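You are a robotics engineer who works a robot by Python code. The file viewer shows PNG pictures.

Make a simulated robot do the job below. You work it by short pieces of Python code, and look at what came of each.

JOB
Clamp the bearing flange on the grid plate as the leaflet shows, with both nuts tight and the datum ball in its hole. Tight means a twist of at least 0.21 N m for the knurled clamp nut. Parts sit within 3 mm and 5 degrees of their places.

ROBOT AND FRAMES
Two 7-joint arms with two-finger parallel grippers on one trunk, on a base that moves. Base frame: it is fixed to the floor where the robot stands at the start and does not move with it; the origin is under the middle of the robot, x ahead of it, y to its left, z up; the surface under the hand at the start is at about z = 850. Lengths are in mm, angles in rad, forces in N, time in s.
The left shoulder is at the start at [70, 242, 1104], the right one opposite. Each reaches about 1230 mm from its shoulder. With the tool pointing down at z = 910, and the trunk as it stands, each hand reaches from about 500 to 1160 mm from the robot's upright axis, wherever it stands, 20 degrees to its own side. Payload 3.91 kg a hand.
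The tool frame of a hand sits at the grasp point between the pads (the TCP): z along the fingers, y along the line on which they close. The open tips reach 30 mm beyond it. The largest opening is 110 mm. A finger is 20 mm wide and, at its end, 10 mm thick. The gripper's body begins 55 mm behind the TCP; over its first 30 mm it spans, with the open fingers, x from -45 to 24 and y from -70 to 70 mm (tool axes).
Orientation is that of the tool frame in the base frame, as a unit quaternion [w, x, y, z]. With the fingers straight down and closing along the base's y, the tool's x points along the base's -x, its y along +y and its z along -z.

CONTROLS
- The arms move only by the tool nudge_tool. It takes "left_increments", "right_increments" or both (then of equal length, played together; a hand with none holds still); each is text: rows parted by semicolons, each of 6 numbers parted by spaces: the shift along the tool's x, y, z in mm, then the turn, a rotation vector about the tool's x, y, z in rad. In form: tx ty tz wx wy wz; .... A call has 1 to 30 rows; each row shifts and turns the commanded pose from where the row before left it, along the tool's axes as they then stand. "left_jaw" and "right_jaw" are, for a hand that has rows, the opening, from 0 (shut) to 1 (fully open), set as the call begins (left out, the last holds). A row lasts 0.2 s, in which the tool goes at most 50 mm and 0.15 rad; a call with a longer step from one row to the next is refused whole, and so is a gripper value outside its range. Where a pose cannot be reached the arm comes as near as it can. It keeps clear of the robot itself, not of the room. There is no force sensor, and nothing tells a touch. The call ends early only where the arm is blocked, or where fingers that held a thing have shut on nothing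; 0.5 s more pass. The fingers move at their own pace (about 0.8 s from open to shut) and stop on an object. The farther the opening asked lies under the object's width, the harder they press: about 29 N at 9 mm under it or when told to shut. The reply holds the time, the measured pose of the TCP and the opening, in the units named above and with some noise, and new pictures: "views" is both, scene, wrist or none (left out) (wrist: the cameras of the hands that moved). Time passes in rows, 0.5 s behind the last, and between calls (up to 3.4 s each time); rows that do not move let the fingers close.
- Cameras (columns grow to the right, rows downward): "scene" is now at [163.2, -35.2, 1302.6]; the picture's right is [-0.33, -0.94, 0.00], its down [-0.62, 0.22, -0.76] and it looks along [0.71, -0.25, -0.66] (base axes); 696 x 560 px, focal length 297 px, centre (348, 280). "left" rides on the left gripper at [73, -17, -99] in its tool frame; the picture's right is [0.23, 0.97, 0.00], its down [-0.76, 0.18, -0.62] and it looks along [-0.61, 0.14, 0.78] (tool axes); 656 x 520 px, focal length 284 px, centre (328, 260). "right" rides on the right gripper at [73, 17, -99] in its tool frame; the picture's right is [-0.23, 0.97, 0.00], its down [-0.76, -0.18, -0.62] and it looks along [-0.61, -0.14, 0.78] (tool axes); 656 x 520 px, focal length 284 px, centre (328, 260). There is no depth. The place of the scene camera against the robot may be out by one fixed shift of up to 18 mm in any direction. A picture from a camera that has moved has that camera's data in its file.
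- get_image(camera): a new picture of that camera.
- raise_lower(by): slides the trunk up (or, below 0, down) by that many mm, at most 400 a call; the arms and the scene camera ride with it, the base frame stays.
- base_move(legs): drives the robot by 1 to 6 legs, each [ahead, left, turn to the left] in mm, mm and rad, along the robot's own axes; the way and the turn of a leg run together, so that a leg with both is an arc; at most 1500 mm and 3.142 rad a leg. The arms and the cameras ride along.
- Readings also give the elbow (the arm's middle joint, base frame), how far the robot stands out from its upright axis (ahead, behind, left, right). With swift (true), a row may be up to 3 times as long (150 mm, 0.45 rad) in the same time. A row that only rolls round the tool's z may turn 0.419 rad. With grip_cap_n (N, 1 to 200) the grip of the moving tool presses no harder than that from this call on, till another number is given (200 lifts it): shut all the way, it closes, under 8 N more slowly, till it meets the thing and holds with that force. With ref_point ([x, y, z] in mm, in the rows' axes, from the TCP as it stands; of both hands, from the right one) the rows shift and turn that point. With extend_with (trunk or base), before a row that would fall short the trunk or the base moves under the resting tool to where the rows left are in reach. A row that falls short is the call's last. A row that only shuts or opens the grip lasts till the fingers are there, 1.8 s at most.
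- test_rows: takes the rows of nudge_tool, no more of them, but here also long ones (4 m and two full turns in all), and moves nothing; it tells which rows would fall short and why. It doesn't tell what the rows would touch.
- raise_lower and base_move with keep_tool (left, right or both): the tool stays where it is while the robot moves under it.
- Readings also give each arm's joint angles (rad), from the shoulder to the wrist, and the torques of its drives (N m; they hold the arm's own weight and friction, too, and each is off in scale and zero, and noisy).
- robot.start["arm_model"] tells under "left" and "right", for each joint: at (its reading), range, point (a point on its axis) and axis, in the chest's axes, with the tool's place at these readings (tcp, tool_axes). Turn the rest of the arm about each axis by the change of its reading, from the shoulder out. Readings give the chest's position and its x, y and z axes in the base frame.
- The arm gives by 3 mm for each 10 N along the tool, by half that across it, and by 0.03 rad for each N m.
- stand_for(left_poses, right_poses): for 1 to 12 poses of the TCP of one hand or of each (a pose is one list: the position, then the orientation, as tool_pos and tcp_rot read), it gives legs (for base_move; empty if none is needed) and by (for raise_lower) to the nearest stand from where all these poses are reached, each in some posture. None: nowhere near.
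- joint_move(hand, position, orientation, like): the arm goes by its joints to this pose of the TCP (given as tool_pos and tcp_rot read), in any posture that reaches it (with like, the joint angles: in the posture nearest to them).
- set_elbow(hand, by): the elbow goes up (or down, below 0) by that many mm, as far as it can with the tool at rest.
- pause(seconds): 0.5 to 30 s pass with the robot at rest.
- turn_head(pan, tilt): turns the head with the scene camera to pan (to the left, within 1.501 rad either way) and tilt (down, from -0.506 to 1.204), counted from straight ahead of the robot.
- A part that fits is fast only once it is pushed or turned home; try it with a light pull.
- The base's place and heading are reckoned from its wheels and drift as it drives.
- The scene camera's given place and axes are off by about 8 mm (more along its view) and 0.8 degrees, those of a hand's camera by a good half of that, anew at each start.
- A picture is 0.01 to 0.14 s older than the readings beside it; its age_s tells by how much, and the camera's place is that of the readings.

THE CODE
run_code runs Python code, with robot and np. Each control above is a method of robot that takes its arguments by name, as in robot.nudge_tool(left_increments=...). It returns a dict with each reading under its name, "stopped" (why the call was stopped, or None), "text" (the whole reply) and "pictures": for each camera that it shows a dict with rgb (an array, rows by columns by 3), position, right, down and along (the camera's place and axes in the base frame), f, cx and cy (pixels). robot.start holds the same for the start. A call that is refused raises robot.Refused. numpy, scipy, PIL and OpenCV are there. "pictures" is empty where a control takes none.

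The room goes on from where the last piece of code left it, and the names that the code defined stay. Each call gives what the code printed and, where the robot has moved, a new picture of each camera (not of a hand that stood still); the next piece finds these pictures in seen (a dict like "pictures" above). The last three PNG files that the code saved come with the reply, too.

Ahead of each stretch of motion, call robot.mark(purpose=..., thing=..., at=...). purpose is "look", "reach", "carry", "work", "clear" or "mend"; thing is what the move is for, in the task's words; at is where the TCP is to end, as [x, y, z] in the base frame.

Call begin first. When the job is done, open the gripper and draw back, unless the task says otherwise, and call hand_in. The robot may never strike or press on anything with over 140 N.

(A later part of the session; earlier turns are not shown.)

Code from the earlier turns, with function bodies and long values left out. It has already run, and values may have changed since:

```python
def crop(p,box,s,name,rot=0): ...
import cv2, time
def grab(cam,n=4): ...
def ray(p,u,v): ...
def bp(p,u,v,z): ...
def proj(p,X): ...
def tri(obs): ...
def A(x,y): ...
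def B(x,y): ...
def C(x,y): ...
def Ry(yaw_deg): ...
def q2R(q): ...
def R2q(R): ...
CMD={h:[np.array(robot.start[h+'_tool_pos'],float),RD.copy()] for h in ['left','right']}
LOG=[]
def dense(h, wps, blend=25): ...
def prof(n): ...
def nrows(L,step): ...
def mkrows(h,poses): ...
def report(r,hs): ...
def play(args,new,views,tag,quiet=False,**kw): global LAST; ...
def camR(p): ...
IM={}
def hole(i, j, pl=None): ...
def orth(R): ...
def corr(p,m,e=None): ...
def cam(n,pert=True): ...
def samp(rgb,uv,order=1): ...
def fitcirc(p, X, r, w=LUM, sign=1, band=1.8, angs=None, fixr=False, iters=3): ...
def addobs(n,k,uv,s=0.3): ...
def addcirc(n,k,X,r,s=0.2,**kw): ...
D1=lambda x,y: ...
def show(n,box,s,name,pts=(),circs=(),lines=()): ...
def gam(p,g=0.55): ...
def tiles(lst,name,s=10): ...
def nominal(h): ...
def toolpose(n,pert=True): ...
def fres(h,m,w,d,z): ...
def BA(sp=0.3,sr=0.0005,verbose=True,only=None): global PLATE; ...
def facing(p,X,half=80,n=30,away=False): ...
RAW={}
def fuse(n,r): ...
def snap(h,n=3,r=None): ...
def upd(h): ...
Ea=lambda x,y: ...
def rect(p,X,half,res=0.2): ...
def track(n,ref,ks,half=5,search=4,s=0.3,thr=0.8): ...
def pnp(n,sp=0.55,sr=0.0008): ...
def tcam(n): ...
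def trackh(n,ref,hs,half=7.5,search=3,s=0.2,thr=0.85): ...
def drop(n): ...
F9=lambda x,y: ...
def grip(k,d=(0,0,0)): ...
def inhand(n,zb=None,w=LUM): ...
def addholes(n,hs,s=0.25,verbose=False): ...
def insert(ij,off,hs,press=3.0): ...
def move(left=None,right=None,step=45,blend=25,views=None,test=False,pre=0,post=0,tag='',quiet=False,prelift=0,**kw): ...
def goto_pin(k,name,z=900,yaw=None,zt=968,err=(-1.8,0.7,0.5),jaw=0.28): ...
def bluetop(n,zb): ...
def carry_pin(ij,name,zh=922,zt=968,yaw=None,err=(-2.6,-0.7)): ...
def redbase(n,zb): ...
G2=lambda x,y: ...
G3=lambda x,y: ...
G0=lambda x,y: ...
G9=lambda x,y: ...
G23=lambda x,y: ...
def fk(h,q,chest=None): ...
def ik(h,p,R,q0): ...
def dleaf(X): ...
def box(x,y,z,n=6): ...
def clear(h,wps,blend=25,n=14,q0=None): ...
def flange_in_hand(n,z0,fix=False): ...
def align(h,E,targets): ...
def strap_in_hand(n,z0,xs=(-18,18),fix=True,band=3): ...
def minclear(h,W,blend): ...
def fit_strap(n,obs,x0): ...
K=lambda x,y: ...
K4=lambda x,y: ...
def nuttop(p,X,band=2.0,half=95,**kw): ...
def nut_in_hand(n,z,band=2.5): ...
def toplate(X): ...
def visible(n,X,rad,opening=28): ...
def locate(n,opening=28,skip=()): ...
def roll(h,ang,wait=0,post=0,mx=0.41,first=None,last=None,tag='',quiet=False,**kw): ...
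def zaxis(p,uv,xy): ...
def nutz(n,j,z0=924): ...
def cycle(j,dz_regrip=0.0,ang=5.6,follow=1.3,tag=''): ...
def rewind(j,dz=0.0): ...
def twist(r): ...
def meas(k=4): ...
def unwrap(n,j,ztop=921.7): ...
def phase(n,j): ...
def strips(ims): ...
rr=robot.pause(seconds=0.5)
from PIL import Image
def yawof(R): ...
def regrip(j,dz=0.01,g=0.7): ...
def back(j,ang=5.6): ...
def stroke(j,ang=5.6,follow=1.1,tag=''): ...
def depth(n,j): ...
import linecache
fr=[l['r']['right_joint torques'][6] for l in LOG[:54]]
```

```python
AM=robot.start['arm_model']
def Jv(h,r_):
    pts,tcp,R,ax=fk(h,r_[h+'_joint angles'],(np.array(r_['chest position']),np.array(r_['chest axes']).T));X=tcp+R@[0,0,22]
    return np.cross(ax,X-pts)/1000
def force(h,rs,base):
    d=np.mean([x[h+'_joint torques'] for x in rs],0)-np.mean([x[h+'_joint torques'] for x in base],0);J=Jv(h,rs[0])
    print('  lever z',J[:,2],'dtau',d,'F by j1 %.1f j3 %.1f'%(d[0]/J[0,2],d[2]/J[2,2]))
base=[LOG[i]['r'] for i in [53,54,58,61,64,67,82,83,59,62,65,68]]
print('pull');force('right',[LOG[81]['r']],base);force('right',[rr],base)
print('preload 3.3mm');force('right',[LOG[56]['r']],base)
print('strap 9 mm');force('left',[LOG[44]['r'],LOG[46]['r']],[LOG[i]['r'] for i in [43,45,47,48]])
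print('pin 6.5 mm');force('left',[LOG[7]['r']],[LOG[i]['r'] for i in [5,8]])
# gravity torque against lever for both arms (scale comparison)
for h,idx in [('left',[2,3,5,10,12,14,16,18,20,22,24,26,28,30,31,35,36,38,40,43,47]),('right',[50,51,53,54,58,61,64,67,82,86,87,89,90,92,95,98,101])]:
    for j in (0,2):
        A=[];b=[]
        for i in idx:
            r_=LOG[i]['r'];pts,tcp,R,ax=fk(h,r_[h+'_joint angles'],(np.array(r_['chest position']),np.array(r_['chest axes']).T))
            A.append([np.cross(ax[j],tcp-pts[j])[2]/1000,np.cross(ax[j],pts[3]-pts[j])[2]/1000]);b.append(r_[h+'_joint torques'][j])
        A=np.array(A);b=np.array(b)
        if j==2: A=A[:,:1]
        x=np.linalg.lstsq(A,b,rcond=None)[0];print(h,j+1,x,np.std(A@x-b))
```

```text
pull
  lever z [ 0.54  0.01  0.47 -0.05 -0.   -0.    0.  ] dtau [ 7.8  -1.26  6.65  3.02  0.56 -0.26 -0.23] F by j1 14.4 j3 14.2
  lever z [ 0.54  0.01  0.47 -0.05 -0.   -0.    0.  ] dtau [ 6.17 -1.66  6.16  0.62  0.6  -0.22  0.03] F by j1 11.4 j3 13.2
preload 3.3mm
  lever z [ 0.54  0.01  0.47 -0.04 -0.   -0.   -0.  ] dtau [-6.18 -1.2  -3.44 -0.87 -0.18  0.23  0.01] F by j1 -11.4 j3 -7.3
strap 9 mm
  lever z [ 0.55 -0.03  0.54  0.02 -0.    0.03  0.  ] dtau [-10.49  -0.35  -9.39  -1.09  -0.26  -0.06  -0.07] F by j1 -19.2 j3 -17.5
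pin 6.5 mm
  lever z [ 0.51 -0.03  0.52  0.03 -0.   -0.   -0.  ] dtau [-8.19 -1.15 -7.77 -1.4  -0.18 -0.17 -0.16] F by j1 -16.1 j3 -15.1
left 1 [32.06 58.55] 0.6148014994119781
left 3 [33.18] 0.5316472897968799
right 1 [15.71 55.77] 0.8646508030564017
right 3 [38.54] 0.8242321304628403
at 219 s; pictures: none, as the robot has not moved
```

```python
robot.mark(purpose='work',thing='second knurled clamp nut (light pull)',at=[616,-286,941])
z0=toolpose('R48')[0][2];o0=nut_in_hand('R48',19.0)
r=move(right=[(CMD['right'][0]+[0,0,8.5],None)],step=4,tag='pull nut2')
n=snap('right');p,R=locate(n);print('rose',p[2]-z0);nut_in_hand(n,19.0)
base2=[LOG[i]['r'] for i in [89,90,92,95,98,101,93,96,99,102]]
force('right',[r],base2)
tiles([(gam(IM[k][1],.6),(285,175,385,260)) for k in ['R48',n]],'b.png',6)
```

```text
nut hole (array([-0.49, -0.09, 19.  ]), np.float64(4.396345190839991), np.float64(0.11080118488491797), np.float64(0.8958333333333334)) rim [-0.44  0.18 19.  ] 0.22046652227385044
# 105 pull nut2
t 220.0 right pos [ 615.  -286.5  944.6] err [-3.92 -0.41 -3.21] rot err mrad [ 2.67 -4.99 -1.57] open 26.9 stopped None
   q [1.691, 1.112, -1.641, 2.208, -1.517, 1.564, 1.688] tau [29.66, -3.86, 23.79, -0.11, -1.29, 0.65, -0.55] elbow [340.4, -711.5, 1140.1] chest [11.1, -2.9, 1107.4]
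R49 tool [ 615.25 -286.23  944.53] err [-3.67 -0.14 -3.28] rot [ 2.88 -3.65 -3.76]
['07', '21', '26', '27', 'gt2', 'rt2']
R49 pnp 6 rms 0.59 [ 0.76 -0.   -0.84  0.62 -0.37 -0.23]
R49 tool [ 616.06 -286.16  943.7 ] err [-2.86 -0.07 -4.11] rot [ 3.5  -4.02 -3.99]
rose 3.602555293381897
nut hole (array([ 1.89,  0.31, 19.  ]), np.float64(4.334701078902723), np.float64(0.07895254406621399), np.float64(1.0)) rim [ 2.47  0.44 19.  ] 0.24619825154989083
  lever z [ 0.54 -0.01  0.46 -0.03 -0.   -0.    0.  ] dtau [ 6.19 -0.18  5.93 -0.5  -0.33  0.88 -0.16] F by j1 11.6 j3 12.8
at 220 s; pictures: scene, right, b.png
```

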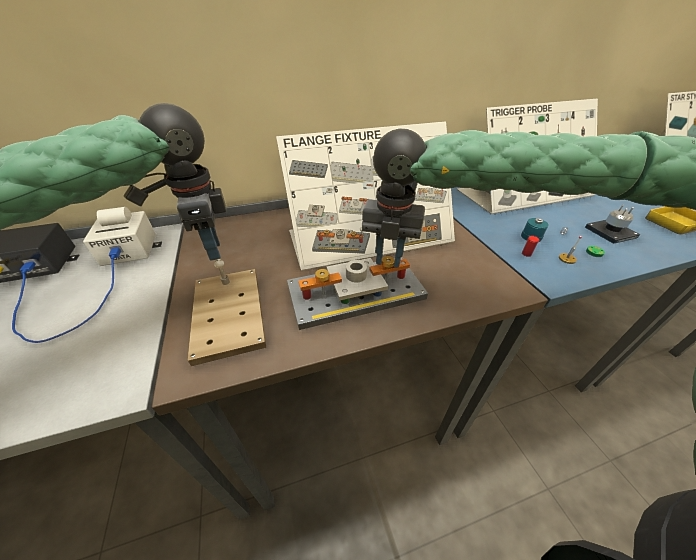

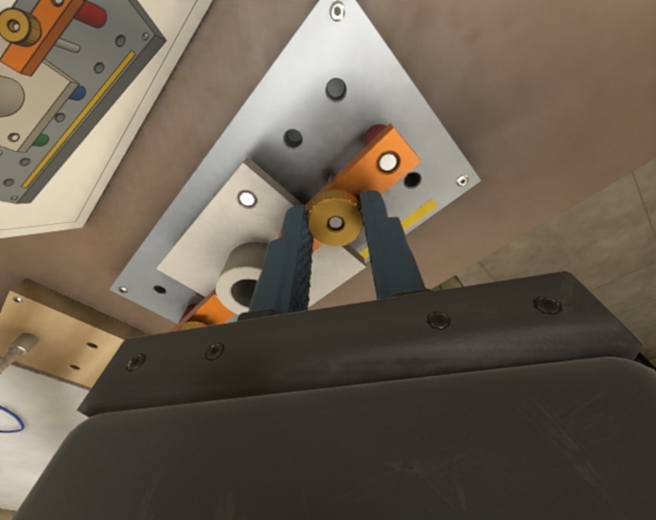

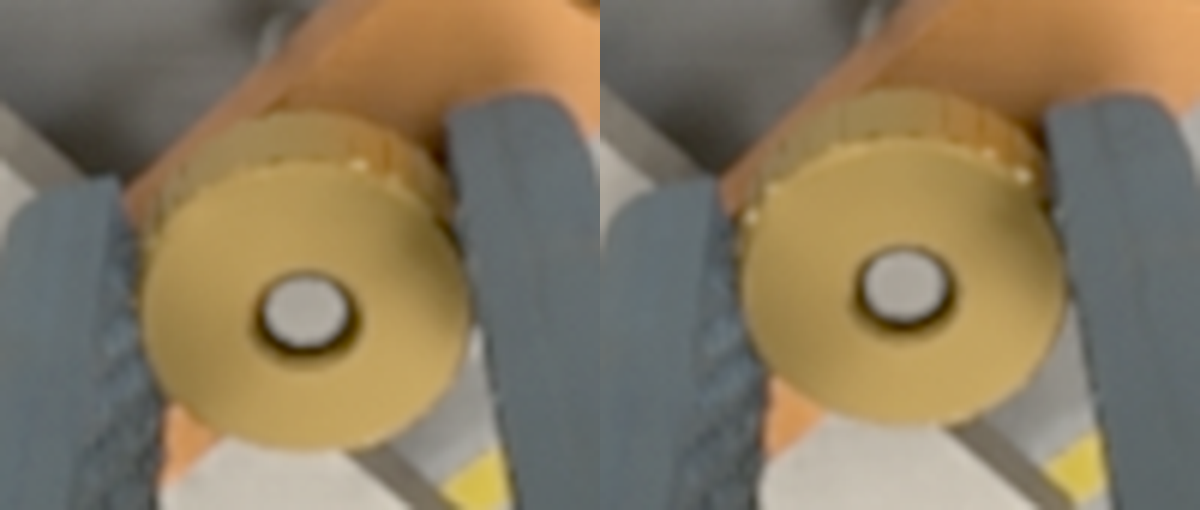

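```python
rr2=robot.pause(seconds=0.5);print(rr2['t'],rr2['right_tool_pos'],rr2['right_opening'],rr2['right_joint torques']);force('right',[rr2],base2)
n=snap('right',n=8,r=rr2);p,R=locate(n);print('rose',p[2]-z0);nut_in_hand(n,19.0)
tiles([(gam(IM[k][1],.6),(275,175,395,300)) for k in ['R48','R49',n]],'b.png',4)
g=grab('left',10);crop(gam(g,.45),(220,180,440,340),6,'a.png')
crop(gam(IM['R33'][1],.45),(215,170,460,330),6,'c.png')
```

```text
220.5 [615.0, -286.6, 944.8] 27.0 [30.27, -3.04, 22.85, -1.62, -1.29, 0.59, -0.64]
  lever z [ 0.54 -0.01  0.46 -0.03 -0.   -0.   -0.  ] dtau [ 6.8   0.64  4.99 -2.01 -0.33  0.82 -0.25] F by j1 12.7 j3 10.8
R50 tool [ 615.3  -286.31  944.76] err [-3.63 -0.22 -3.05] rot [ 3.38 -2.17 -3.64]
['07', '21', '26', '27', 'gt2', 'rt2', 'th6']
R50 pnp 7 rms 0.56 [ 0.77  0.03 -0.7   0.61 -0.33 -0.62]
R50 tool [ 616.13 -286.19  944.08] err [-2.8  -0.11 -3.73] rot [ 3.99 -2.49 -4.25]
rose 3.984900065404986
nut hole (array([ 2.02,  0.44, 19.  ]), np.float64(4.34992271929433), np.float64(0.14564944885982345), np.float64(0.9791666666666666)) rim [ 2.66  0.51 19.  ] 0.227336937054901
at 221 s; pictures: scene, b.png, a.png, c.png
```

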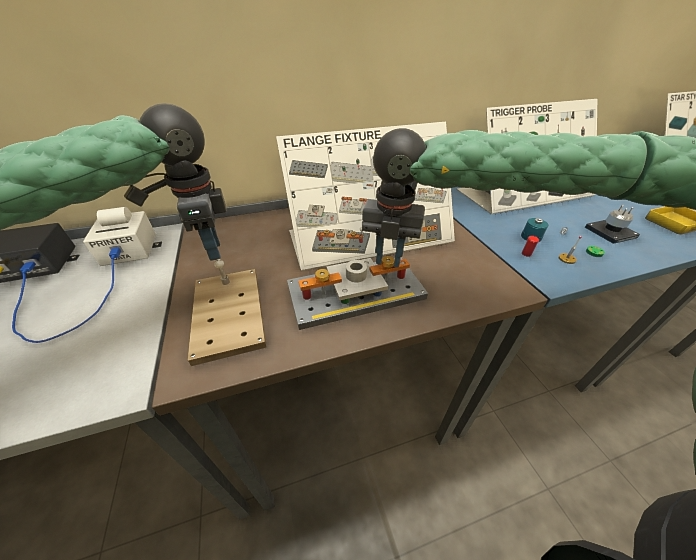

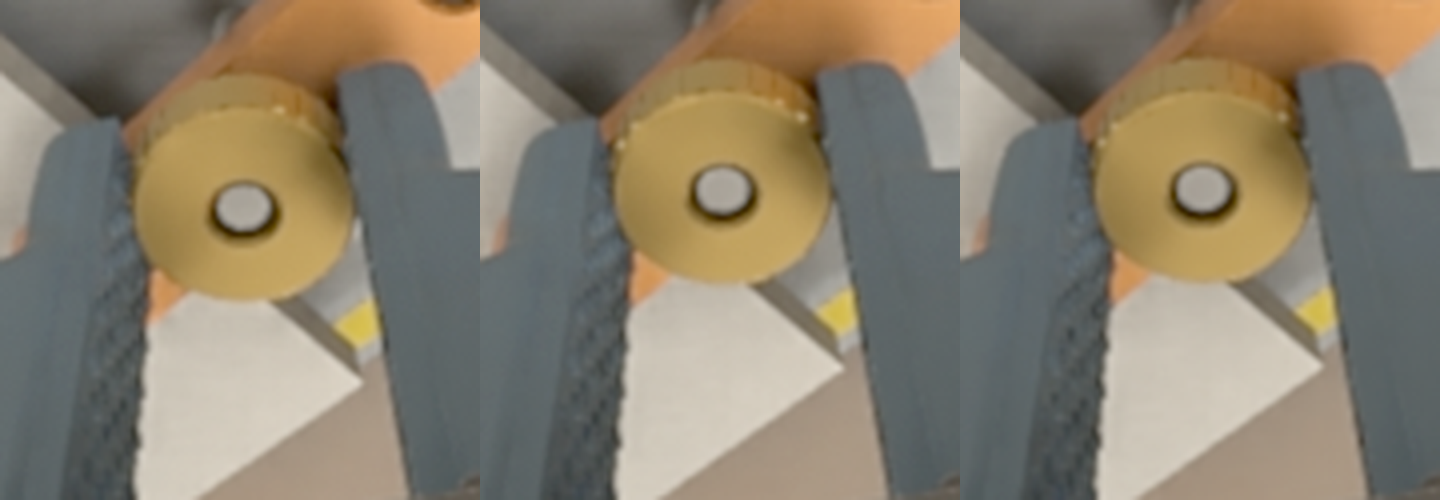

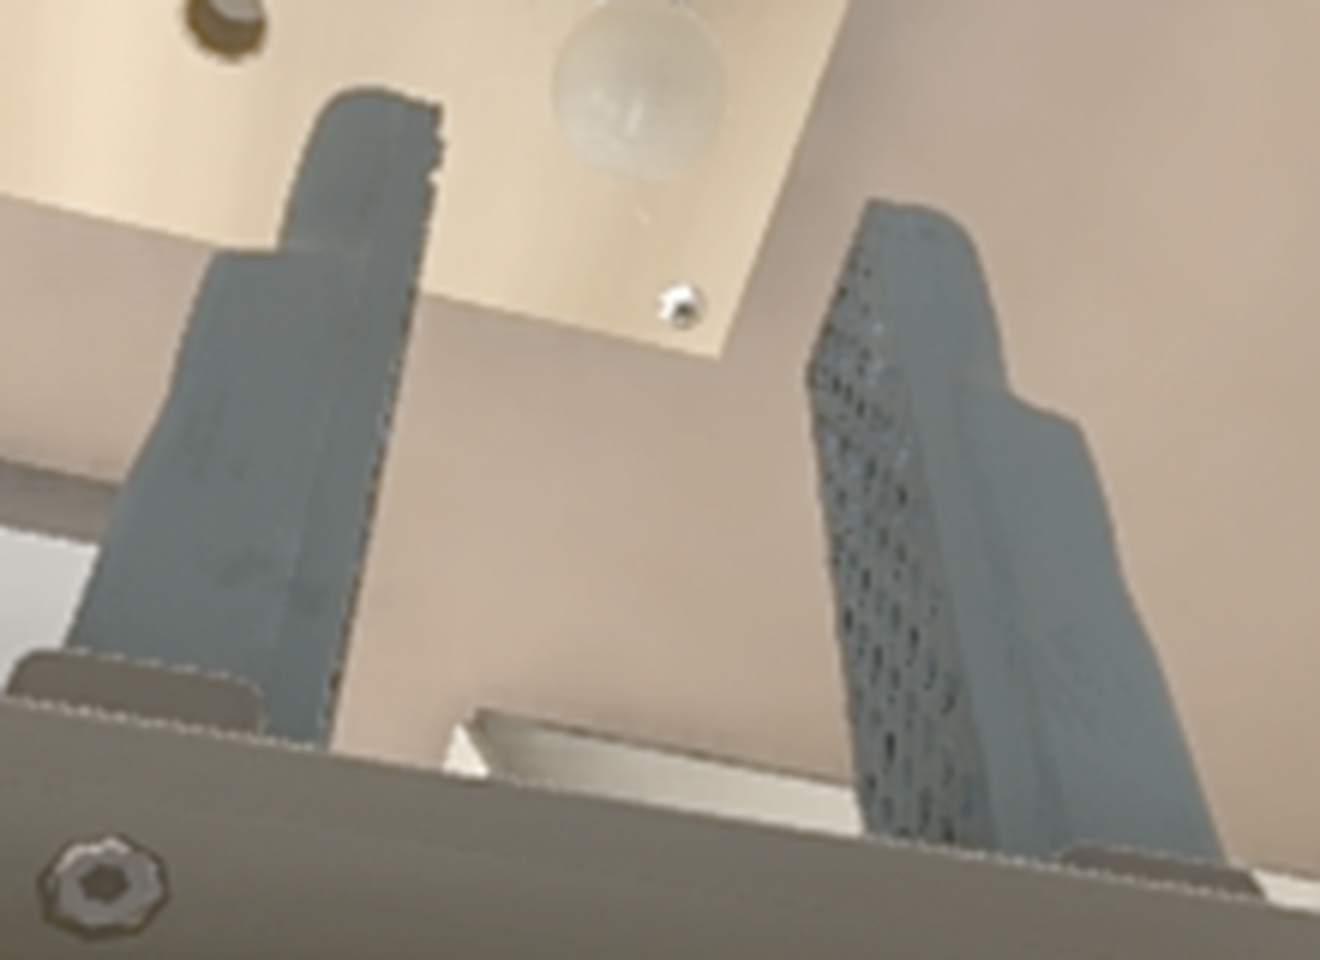

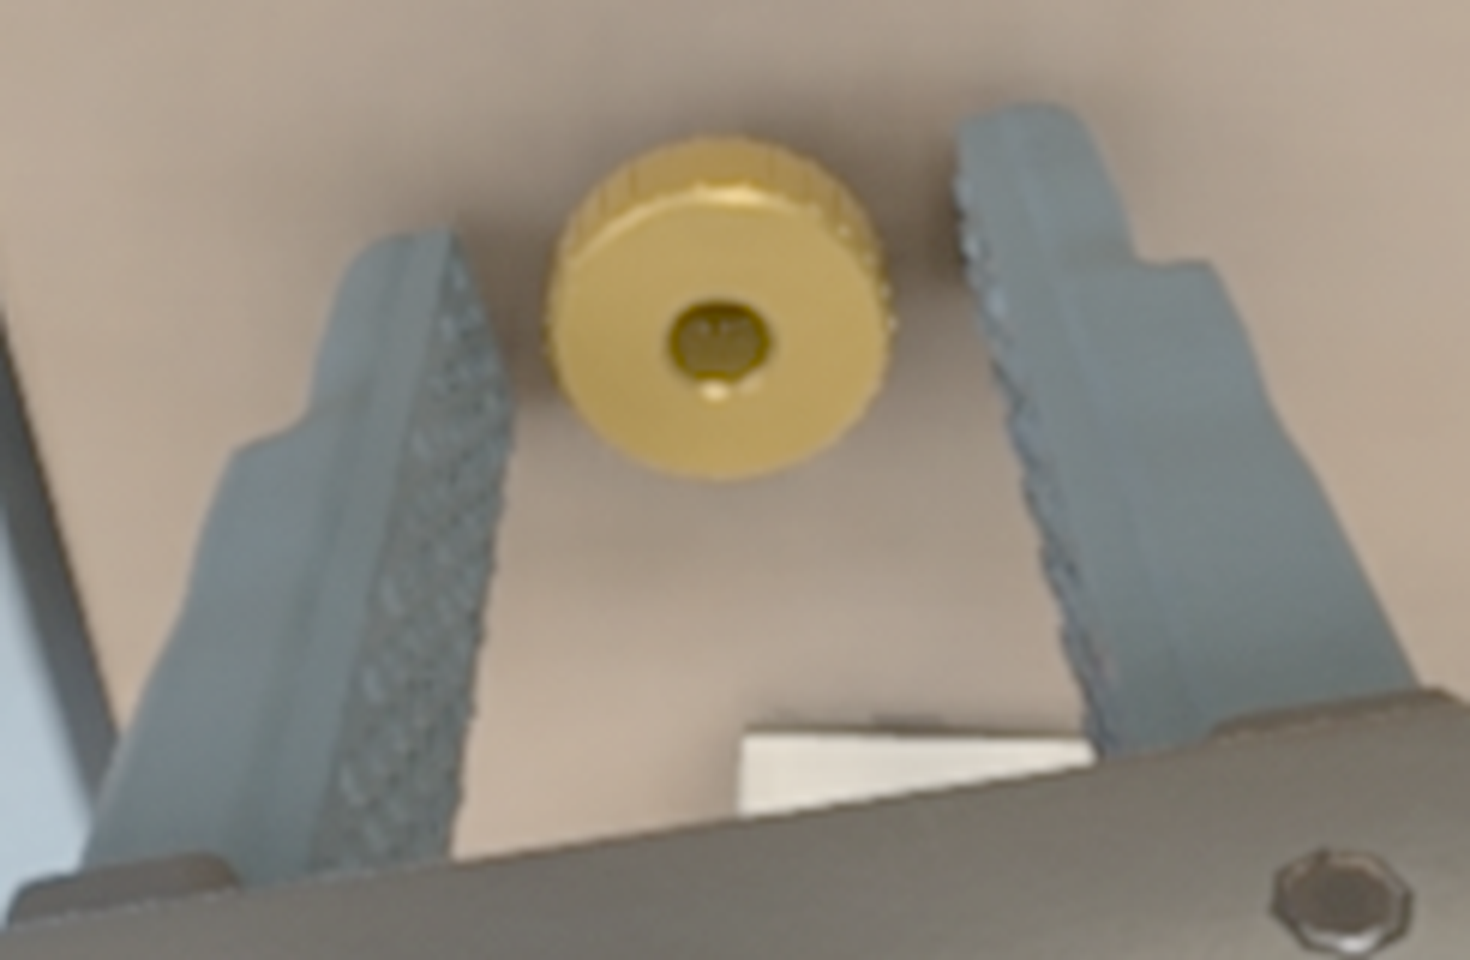

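```python
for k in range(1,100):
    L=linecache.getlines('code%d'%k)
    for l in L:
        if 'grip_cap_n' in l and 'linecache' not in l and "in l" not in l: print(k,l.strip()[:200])
print(LOG[-1]['r']['text'])
for i in (68,69,72,82): print(i,[l for l in LOG[i]['r']['text'].split('\n') if 'cap' in l or 'grip' in l])
print([m for m in dir(robot) if not m.startswith('_')])
a=IM['R48'][1]['rgb'].astype(np.float32).mean(2);b=IM['R50'][1]['rgb'].astype(np.float32).mean(2)
for name,(x0,y0,x1,y1) in dict(screw1=(420,300,460,340),screw2=(195,335,235,372),fingerR=(365,195,400,290)).items():
    print(name,cv2.phaseCorrelate(a[y0:y1,x0:x1].copy(),b[y0:y1,x0:x1].copy()))
```

```text
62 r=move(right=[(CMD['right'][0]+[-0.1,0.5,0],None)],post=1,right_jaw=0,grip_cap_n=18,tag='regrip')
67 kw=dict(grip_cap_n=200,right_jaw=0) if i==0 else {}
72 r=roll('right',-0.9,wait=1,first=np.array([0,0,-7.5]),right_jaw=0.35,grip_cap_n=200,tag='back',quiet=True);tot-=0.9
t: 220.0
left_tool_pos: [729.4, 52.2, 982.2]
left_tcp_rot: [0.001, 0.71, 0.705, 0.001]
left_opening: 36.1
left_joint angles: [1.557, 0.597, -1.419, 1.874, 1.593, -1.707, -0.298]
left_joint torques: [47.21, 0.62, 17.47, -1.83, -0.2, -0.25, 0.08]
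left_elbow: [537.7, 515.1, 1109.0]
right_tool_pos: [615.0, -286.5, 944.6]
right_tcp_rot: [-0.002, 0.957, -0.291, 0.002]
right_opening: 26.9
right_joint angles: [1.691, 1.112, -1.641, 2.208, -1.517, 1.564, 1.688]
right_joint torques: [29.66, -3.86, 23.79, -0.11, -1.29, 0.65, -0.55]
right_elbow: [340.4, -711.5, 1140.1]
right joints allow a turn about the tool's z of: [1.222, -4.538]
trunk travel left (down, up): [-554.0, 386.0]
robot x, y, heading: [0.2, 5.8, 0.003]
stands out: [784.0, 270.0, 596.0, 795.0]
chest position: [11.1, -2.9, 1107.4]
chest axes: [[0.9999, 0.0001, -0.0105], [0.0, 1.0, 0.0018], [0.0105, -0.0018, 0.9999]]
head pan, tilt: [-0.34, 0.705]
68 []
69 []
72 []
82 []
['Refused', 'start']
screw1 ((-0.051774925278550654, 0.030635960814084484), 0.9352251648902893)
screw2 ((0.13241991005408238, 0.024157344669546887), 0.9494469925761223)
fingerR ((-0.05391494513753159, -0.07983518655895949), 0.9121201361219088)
at 221 s; pictures: none, as the robot has not moved
```

```python
robot.mark(purpose='work',thing='second knurled clamp nut (fresh grip for the final twist)',at=[616,-286,940])
c=CMD['right'][0]
r=move(right=[([c[0],c[1],943.0],None)],right_jaw=0.33,tag='ease',quiet=True);print(r['right_opening'],r['right_tool_pos']);ra=r
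r=move(right=[(CMD['right'][0]+[0,0,0.01],None)],post=2,right_jaw=0,tag='regrip',quiet=True);print(r['right_opening'],r['right_tool_pos']);rb=r
na=snap('right',5);pa,R=locate(na);nut_in_hand(na,19.0)
r=move(right=[(CMD['right'][0]+[0,0,-9],None)],step=4,tag='push grip down')
nb=snap('right',5);pb,R=locate(nb);nut_in_hand(nb,19.0);print('sank',pa[2]-pb[2])
force('right',[r],base2+[ra,rb])
tiles([(gam(IM[k][1],.6),(285,175,385,260)) for k in [na,nb]],'b.png',6)
```

```text
36.1 [614.8, -287.9, 946.3]
26.8 [617.1, -286.0, 943.8]
R51 tool [ 616.38 -286.04  943.77] err [-2.54  0.05  0.76] rot [ 0.81  1.86 -0.68]
['07', '21', '26', 'gt2', 'rt2']
R51 pnp 5 rms 0.47 [ 0.1  -0.28  0.01  0.5  -0.15  0.26]
R51 tool [ 616.48 -286.28  943.81] err [-2.45 -0.19  0.8 ] rot [ 1.31  1.71 -0.42]
nut hole (array([ 1.7 ,  0.41, 19.  ]), np.float64(4.316316662225053), np.float64(0.09003156386815458), np.float64(0.9791666666666666)) rim [ 2.37  0.38 19.  ] 0.2891535768230975
# 108 push grip down
t 223.9 right pos [ 617.8 -285.3  941.5] err [-1.12  0.79  7.49] rot err mrad [ 0.58  1.91 -1.57] open 27.0 stopped None
   q [1.682, 1.107, -1.641, 2.199, -1.52, 1.566, 1.682] tau [17.0, -5.85, 12.61, 0.22, -1.41, -0.71, -0.35] elbow [341.1, -710.3, 1133.9] chest [9.7, -0.9, 1107.6]
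R52 tool [ 617.26 -286.23  941.86] err [-1.67 -0.15  7.85] rot [ 0.32  1.18 -2.66]
['07', '21', '26', 'gt2', 'rt2', 'th6']
R52 pnp 6 rms 0.45 [-0.6  -0.11 -0.99 -0.16  0.09  0.3 ]
R52 tool [ 616.64 -286.37  940.86] err [-2.29 -0.28  6.85] rot [ 0.16  1.27 -2.36]
nut hole (array([-0.28,  0.04, 19.  ]), np.float64(4.514644768526976), np.float64(0.16302362503458934), np.float64(0.9791666666666666)) rim [ 0.04  0.19 19.  ] 0.18833806154618937
sank 2.943168001114941
  lever z [ 0.54 -0.01  0.46 -0.03 -0.   -0.    0.  ] dtau [-6.44 -2.09 -5.25 -0.15 -0.42 -0.5   0.06] F by j1 -12.0 j3 -11.3
at 224 s; pictures: scene, right, b.png
```

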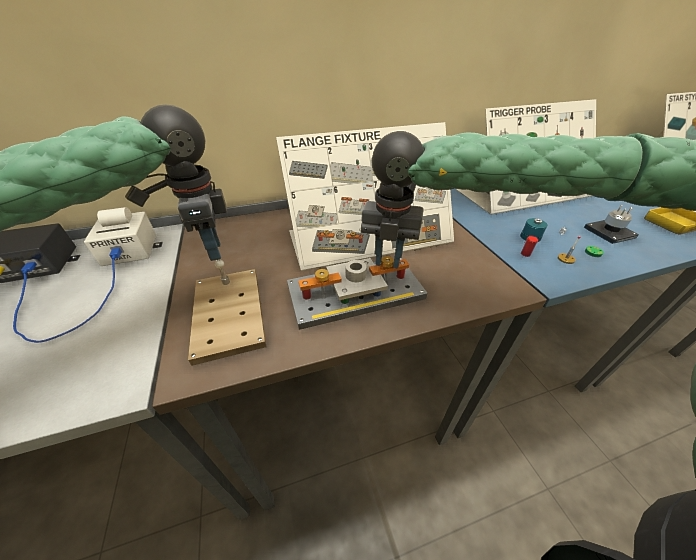

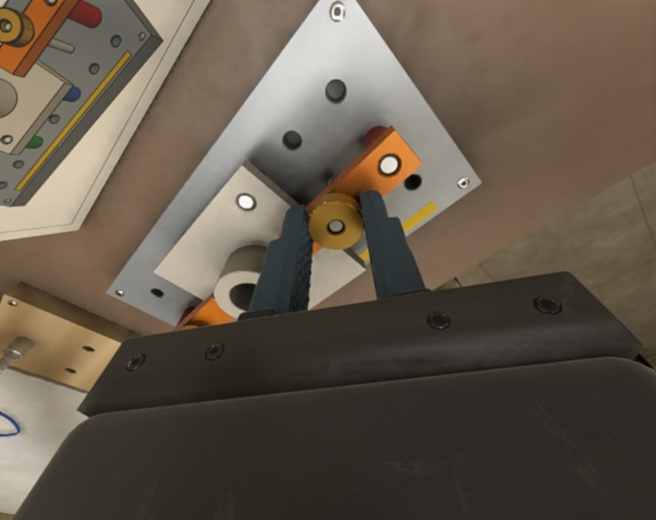

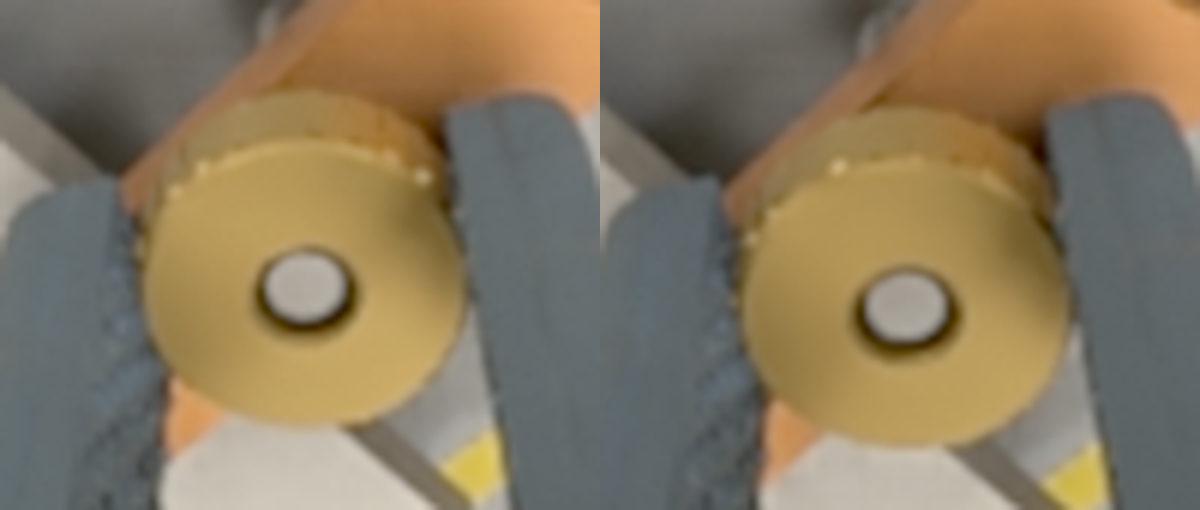

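```python
ims=[phase(k,2) for k in ['R18','R19','R20','R21','R22','R23','R24','R25','R26','R28','R29','R30','R31']]
print();ims2=[phase(k,6) for k in ['R47','R48','R49','R50','R51','R52']]
Image.fromarray(cv2.resize(np.clip(np.vstack([u/np.mean(u[18:48])*80 for u in ims]),0,255).astype(np.uint8),None,fx=2.5,fy=1.4,interpolation=cv2.INTER_CUBIC)).save('a.png')
```

```text
R18 cam az -132.8 bumps hand 5.3 world 1.1 | lines hand 4.1 world -0.1
R19 cam az 146.6 bumps hand 4.8 world -2.9 | lines hand 2.3 world -5.4
R20 cam az 88.8 bumps hand 5.5 world 4.4 | lines hand -6.2 world 5.5
R21 cam az 31.9 bumps hand 3.4 world -3.3 | lines hand 1.8 world -4.9
R22 cam az 14.8 bumps hand -3.5 world -1.6 | lines hand -2.1 world -0.2
R23 cam az 6.2 bumps hand 6.1 world -0.5 | lines hand 4.3 world -2.3
R24 cam az -2.0 bumps hand 0.1 world -1.9 | lines hand 1.4 world -0.6
R25 cam az -15.8 bumps hand 0.6 world -2.3 | lines hand 1.9 world -1.0
R26 cam az -16.1 bumps hand 1.5 world -1.7 | lines hand 0.4 world -2.8
R28 cam az 35.1 bumps hand 1.0 world -2.5 | lines hand 1.4 world -2.1
R29 cam az 35.5 bumps hand 0.9 world -2.2 | lines hand 0.2 world -2.9
R30 cam az 16.2 bumps hand 5.8 world -3.7 | lines hand -5.7 world -2.3
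R31 cam az -3.2 bumps hand -1.6 world -4.8 | lines hand 0.1 world -3.1

R47 cam az -25.2 bumps hand 1.1 world 1.6 | lines hand 0.6 world 1.1
R48 cam az -44.4 bumps hand -5.8 world 1.2 | lines hand -3.5 world 3.5
R49 cam az -44.9 bumps hand -5.1 world 1.4 | lines hand -3.1 world 3.5
R50 cam az -44.9 bumps hand 6.4 world 0.1 | lines hand -3.1 world 3.5
R51 cam az -44.1 bumps hand -5.4 world 2.0 | lines hand -4.7 world 2.6
R52 cam az -44.1 bumps hand -5.0 world 2.3 | lines hand -2.1 world 5.2
at 224 s; pictures: a.png
```

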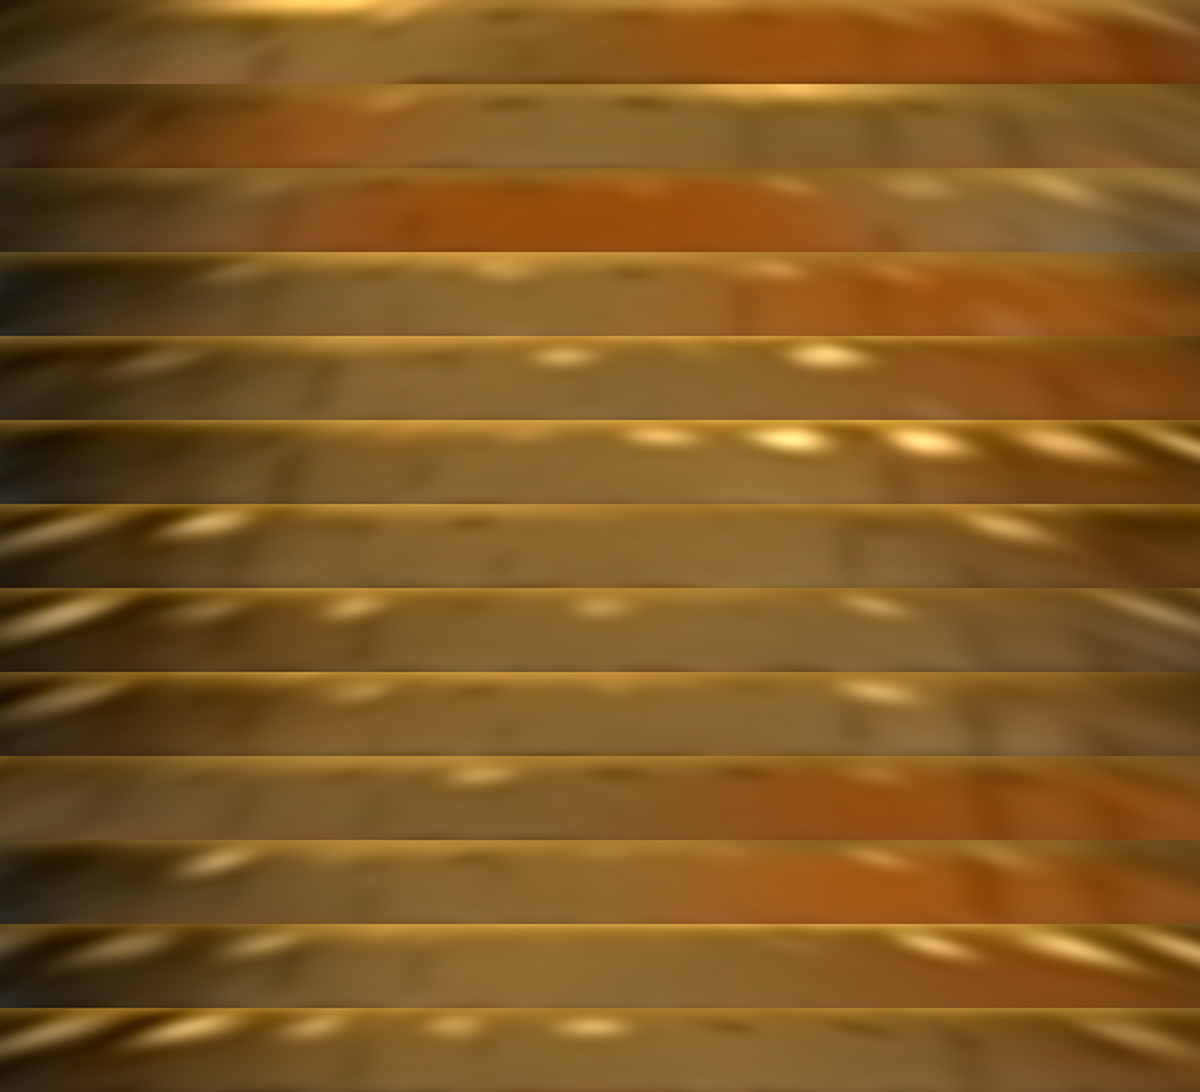

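```python
EXY=np.array([-2.5,-0.1])
def vpose(j,x,yaw,z=939.6):
    R=Ry(yaw);return np.r_[hole(1,j)[:2]-EXY-R[:2,0]*x,z],R
def spiral(j,pts,tag='wedge',wait=0,**kw):
    poses=[tuple(CMD['right'])]*wait+[vpose(j,x,y) for x,y in pts]
    rows,new=mkrows('right',poses)
    return play({'right_increments':rows},{'right':new},None,tag,False,**kw)
def wrench(r_,base):
    d=np.array(r_['right_joint torques'])-np.mean([x['right_joint torques'] for x in base],0);J=Jv('right',r_)
    w=1/np.array([1.5,1.3,1.2,1.3,0.4,0.4]);F=np.linalg.lstsq(J[:6]*w[:,None],d[:6]*w,rcond=None)[0]
    R=q2R(r_['right_tcp_rot']);print('dtau',d,'force on nut (tool axes)',R.T@F,'resid',J[:6]@F-d[:6]);return R.T@F
y0=yawof(CMD['right'][1])
robot.mark(purpose='work',thing='second knurled clamp nut: final tightening with a firmer bite',at=[608,-278,940])
P,R=vpose(6,21.5,y0)
c=CMD['right'][0]
r=move(right=[([c[0],c[1],939.6],None),(P,None)],step=10,blend=3,right_jaw=0.31,tag='slide back');rfree=r
n=snap('right');locate(n,34)
r=spiral(6,[(19.5,y0),(17.5,y0-2),(16,y0-7),(15,y0-13)],wait=2,right_jaw=12/110)
F=wrench(r,base2+[rfree])
n2=snap('right',5);p,R=locate(n2,r['right_opening']);print('nut in tool',R.T@(np.r_[hole(1,6)[:2],918]-p))
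strips([phase(k,6) for k in ['R52',n,n2]])
tiles([(gam(IM[k][1],.7),(275,135,395,265)) for k in [n,n2]],'b.png',5)
```

```text
# 109 slide back
t 225.2 right pos [ 598.6 -273.8  940.6] err [-2.32  0.27  1.  ] rot err mrad [ 0.58  1.91 -1.57] open 33.8 stopped None
   q [1.681, 1.105, -1.632, 2.243, -1.517, 1.567, 1.728] tau [22.7, -4.99, 16.16, 0.7, -1.11, -0.25, -0.37] elbow [345.3, -706.2, 1136.9] chest [10.0, -1.3, 1108.7]
R53 tool [ 598.43 -274.41  941.29] err [-2.49 -0.34  1.69] rot [ 0.02  2.   -2.74]
['01', '07', '21', 'gt2', 'rt2', 'th6']
R53 pnp 6 rms 0.36 [ 0.31 -0.17 -0.33  0.18 -0.16  0.5 ]
R53 tool [ 598.73 -274.59  940.96] err [-2.19 -0.51  1.36] rot [ 0.2   1.84 -2.24]
# 110 wedge
t 227.2 right pos [ 600.5 -270.4  941. ] err [-8.02  4.69  1.4 ] rot err mrad [ 8.19 13.9  11.97] open 12.0 stopped None
   q [1.695, 1.1, -1.651, 2.229, -1.499, 1.553, 1.932] tau [26.61, 1.83, 20.34, -13.38, -6.11, 0.66, -0.55] elbow [346.7, -707.9, 1141.0] chest [9.1, 0.6, 1106.8]
dtau [  3.21   5.63   2.64 -13.8   -5.13   0.89  -0.16] force on nut (tool axes) [24.67 -5.57 -0.8 ] resid [ 0.84  0.69 -0.55  1.13 -0.18 -0.16]
R54 tool [ 600.97 -270.44  941.15] err [-7.55  4.65  1.55] rot [ 9.76 14.06 10.9 ]
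['06', '21', 'gt2', 'rt2']
R54 pnp 4 rms 0.54 [ 0.17 -0.46 -0.31  0.14 -0.02  1.41]
R54 tool [ 601.05 -270.94  940.85] err [-7.48  4.15  1.25] rot [ 9.89 14.05 12.31]
nut in tool [21.89 -0.52 22.48]
R52 cam az -44.1 bumps hand -5.0 world 2.3 | lines hand -2.1 world 5.2
R53 cam az -48.4 bumps hand -0.3 world 2.8 | lines hand -1.6 world 1.5
R54 cam az -60.2 bumps hand -2.5 world 1.6 | lines hand -1.0 world 3.1
at 227 s; pictures: scene, right, a.png, b.png
```

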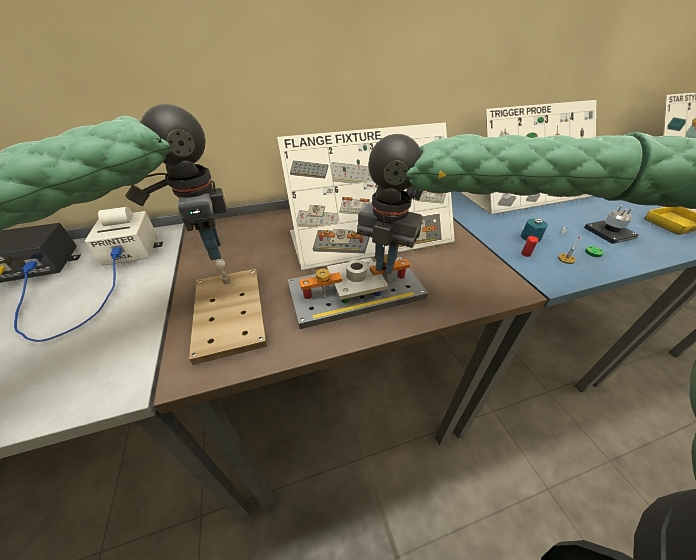

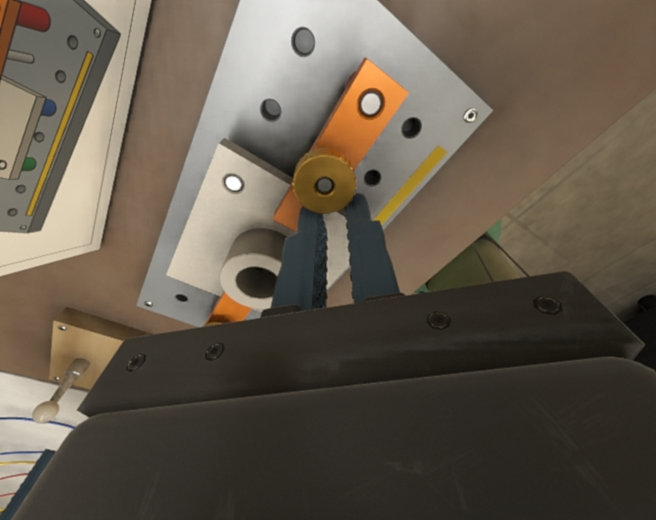

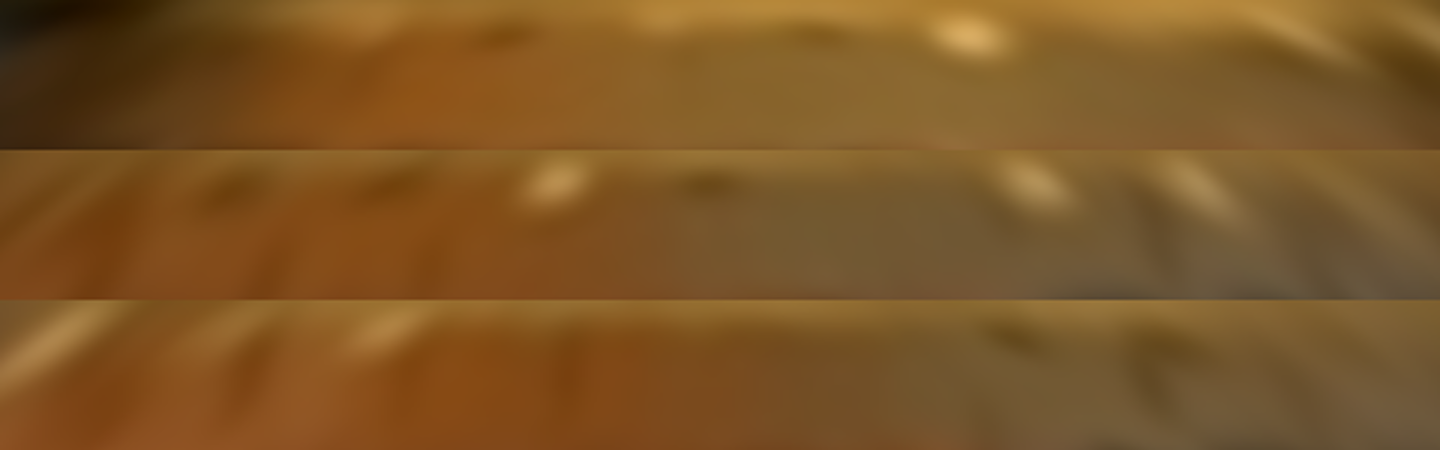

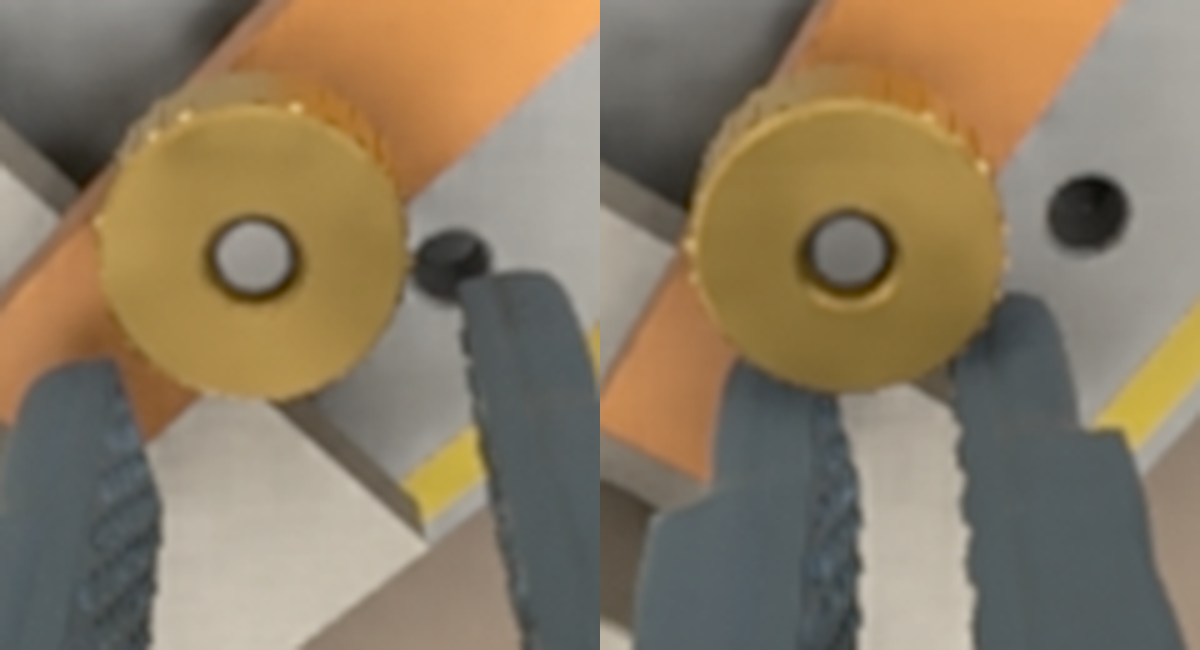

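```python
y1=yawof(CMD['right'][1])
r=spiral(6,[(13,y1-4),(11,y1-10),(9.5,y1-16),(9,y1-20)])
F=wrench(r,base2+[rfree]);print('torque on nut',r['right_joint torques'][6]+0.4-0.021*F[1])
n3=snap('right',5);p,R=locate(n3,r['right_opening']);print('nut in tool',R.T@(np.r_[hole(1,6)[:2],918]-p))
strips([phase(k,6) for k in [n,n2,n3]])
tiles([(gam(IM[k][1],.7),(275,135,395,265)) for k in [n2,n3]],'b.png',5)
```

```text
# 111 wedge
t 228.6 right pos [ 605.  -267.   941.6] err [-10.25  10.74   2.  ] rot err mrad [23.72 25.1  11.52] open 9.8 stopped None
   q [1.681, 1.093, -1.639, 2.213, -1.487, 1.552, 2.271] tau [29.3, 11.01, 18.82, -23.21, -10.09, 2.95, -0.29] elbow [348.6, -705.7, 1134.8] chest [7.2, 1.6, 1107.1]
dtau [  5.9   14.81   1.12 -23.63  -9.11   3.18   0.1 ] force on nut (tool axes) [ 43.03 -17.3   -0.76] resid [-0.31  0.66  0.32  1.26 -0.22 -0.11]
torque on nut 0.473322432818408
R55 tool [ 604.17 -266.82  941.49] err [-11.07  10.92   1.89] rot [23.29 25.15 11.25]
['06', '07', '26', 'gt2', 'rt2']
R55 pnp 5 rms 0.58 [ 0.19 -0.19 -0.33  0.3   0.05  0.62]
R55 tool [ 604.31 -266.99  941.19] err [-10.94  10.75   1.59] rot [23.57 25.21 11.88]
nut in tool [23.06 -3.52 22.42]
R53 cam az -48.4 bumps hand -0.3 world 2.8 | lines hand -1.6 world 1.5
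R54 cam az -60.2 bumps hand -2.5 world 1.6 | lines hand -1.0 world 3.1
R55 cam az -81.9 bumps hand 3.6 world -1.2 | lines hand -6.4 world 1.7
at 229 s; pictures: scene, right, a.png, b.png
```

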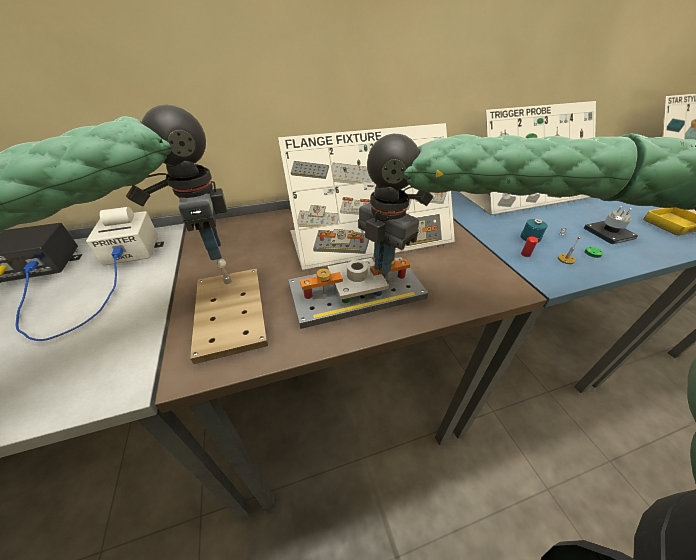

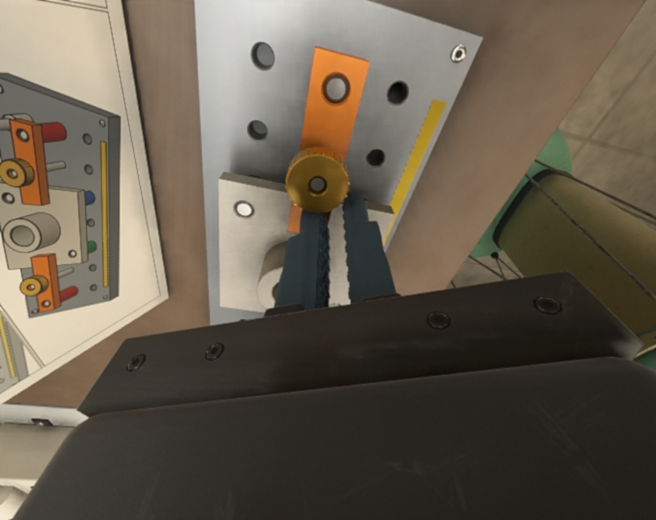

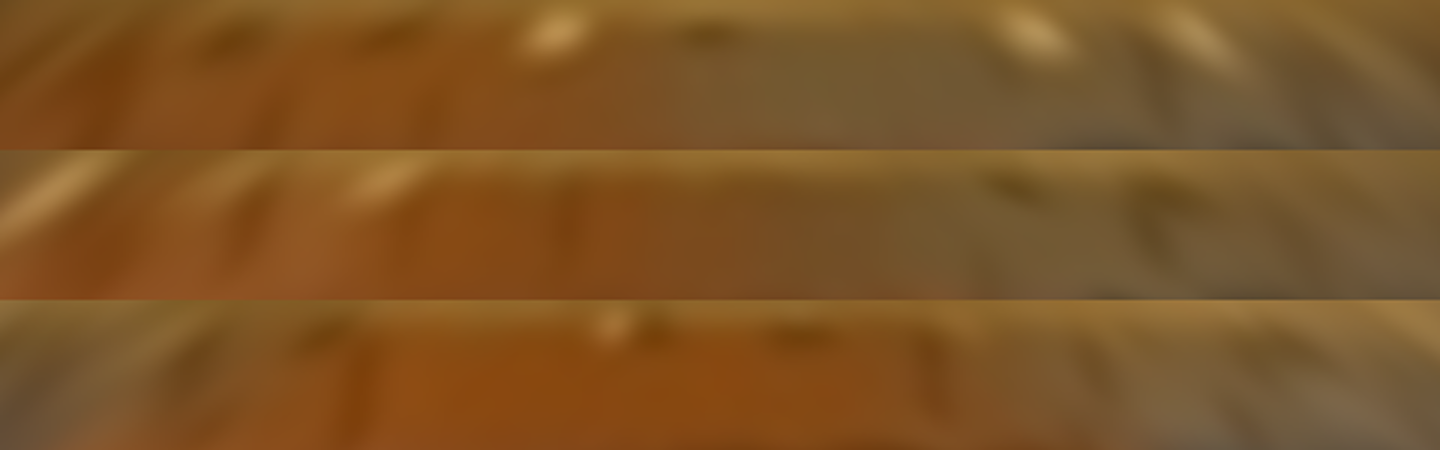

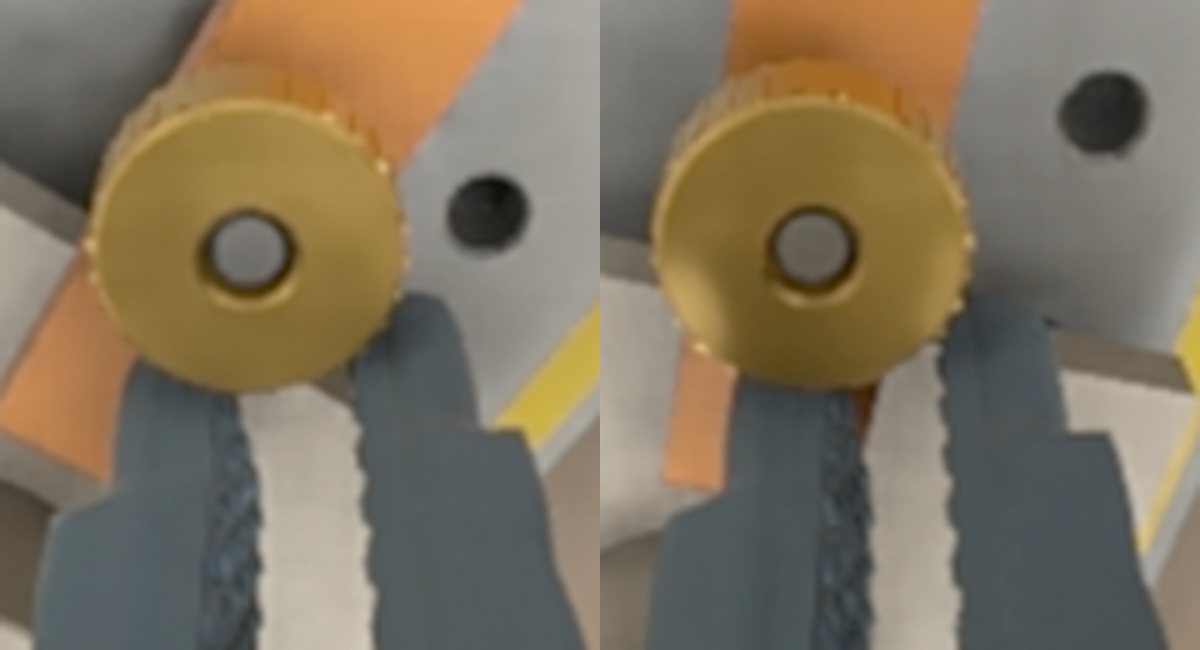

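```python
def nut_torque(r_,n,j,base):
    F=wrench(r_,base);p,R=toolpose(n);c=R.T@(np.r_[hole(1,j)[:2],918]-p)
    e=np.array([10,min(-r_['right_opening']/2,c[1])])-c[:2];e*=13.6/np.linalg.norm(e)
    T=(e[0]*F[1]-e[1]*F[0])/1000;print('nut in tool',c,'contact',e,'torque on nut %.3f N m'%T);return T
nut_torque(r,n3,6,base2+[rfree])
y1=yawof(CMD['right'][1])
r=spiral(6,[(9,y1-3.5),(9,y1-7)])
n4=snap('right',5);p,R=locate(n4,r['right_opening']);T2=nut_torque(r,n4,6,base2+[rfree])
strips([phase(k,6) for k in [n,n2,n3,n4]])
tiles([(gam(IM[k][1],.7),(275,135,395,265)) for k in [n3,n4]],'b.png',5)
```

```text
dtau [  5.9   14.81   1.12 -23.63  -9.11   3.18   0.1 ] force on nut (tool axes) [ 43.03 -17.3   -0.76] resid [-0.31  0.66  0.32  1.26 -0.22 -0.11]
nut in tool [23.06 -3.52 22.42] contact [-13.52  -1.43] torque on nut 0.296 N m
# 112 wedge
t 229.4 right pos [ 610.  -265.8  940. ] err [-6.28 11.57  0.4 ] rot err mrad [23.19 17.59 15.54] open 11.4 stopped None
   q [1.677, 1.091, -1.635, 2.208, -1.492, 1.548, 2.388] tau [28.38, 13.85, 16.52, -16.86, -7.93, 4.85, -0.41] elbow [353.2, -706.5, 1136.7] chest [9.2, 3.2, 1107.4]
R56 tool [ 609.86 -266.01  941.17] err [-6.42 11.36  1.57] rot [24.95 17.69 14.82]
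['06', '07', 'gt2', 'rt2']
R56 pnp 4 rms 0.62 [ 0.01  0.25 -0.17  0.4   0.07  0.14]
R56 tool [ 609.86 -265.72  941.03] err [-6.42 11.65  1.43] rot [25.35 17.76 14.97]
dtau [  4.98  17.65  -1.18 -17.28  -6.95   5.08  -0.02] force on nut (tool axes) [40.02 -7.6  -2.16] resid [-0.99  0.23  0.74  0.16 -0.03 -0.01]
nut in tool [22.05 -0.38 22.39] contact [-12.44  -5.5 ] torque on nut 0.314 N m
R53 cam az -48.4 bumps hand -0.3 world 2.8 | lines hand -1.6 world 1.5
R54 cam az -60.2 bumps hand -2.5 world 1.6 | lines hand -1.0 world 3.1
R55 cam az -81.9 bumps hand 3.6 world -1.2 | lines hand -6.4 world 1.7
R56 cam az -86.0 bumps hand -2.9 world 1.1 | lines hand -2.9 world 1.1
at 229 s; pictures: scene, right, a.png, b.png
```

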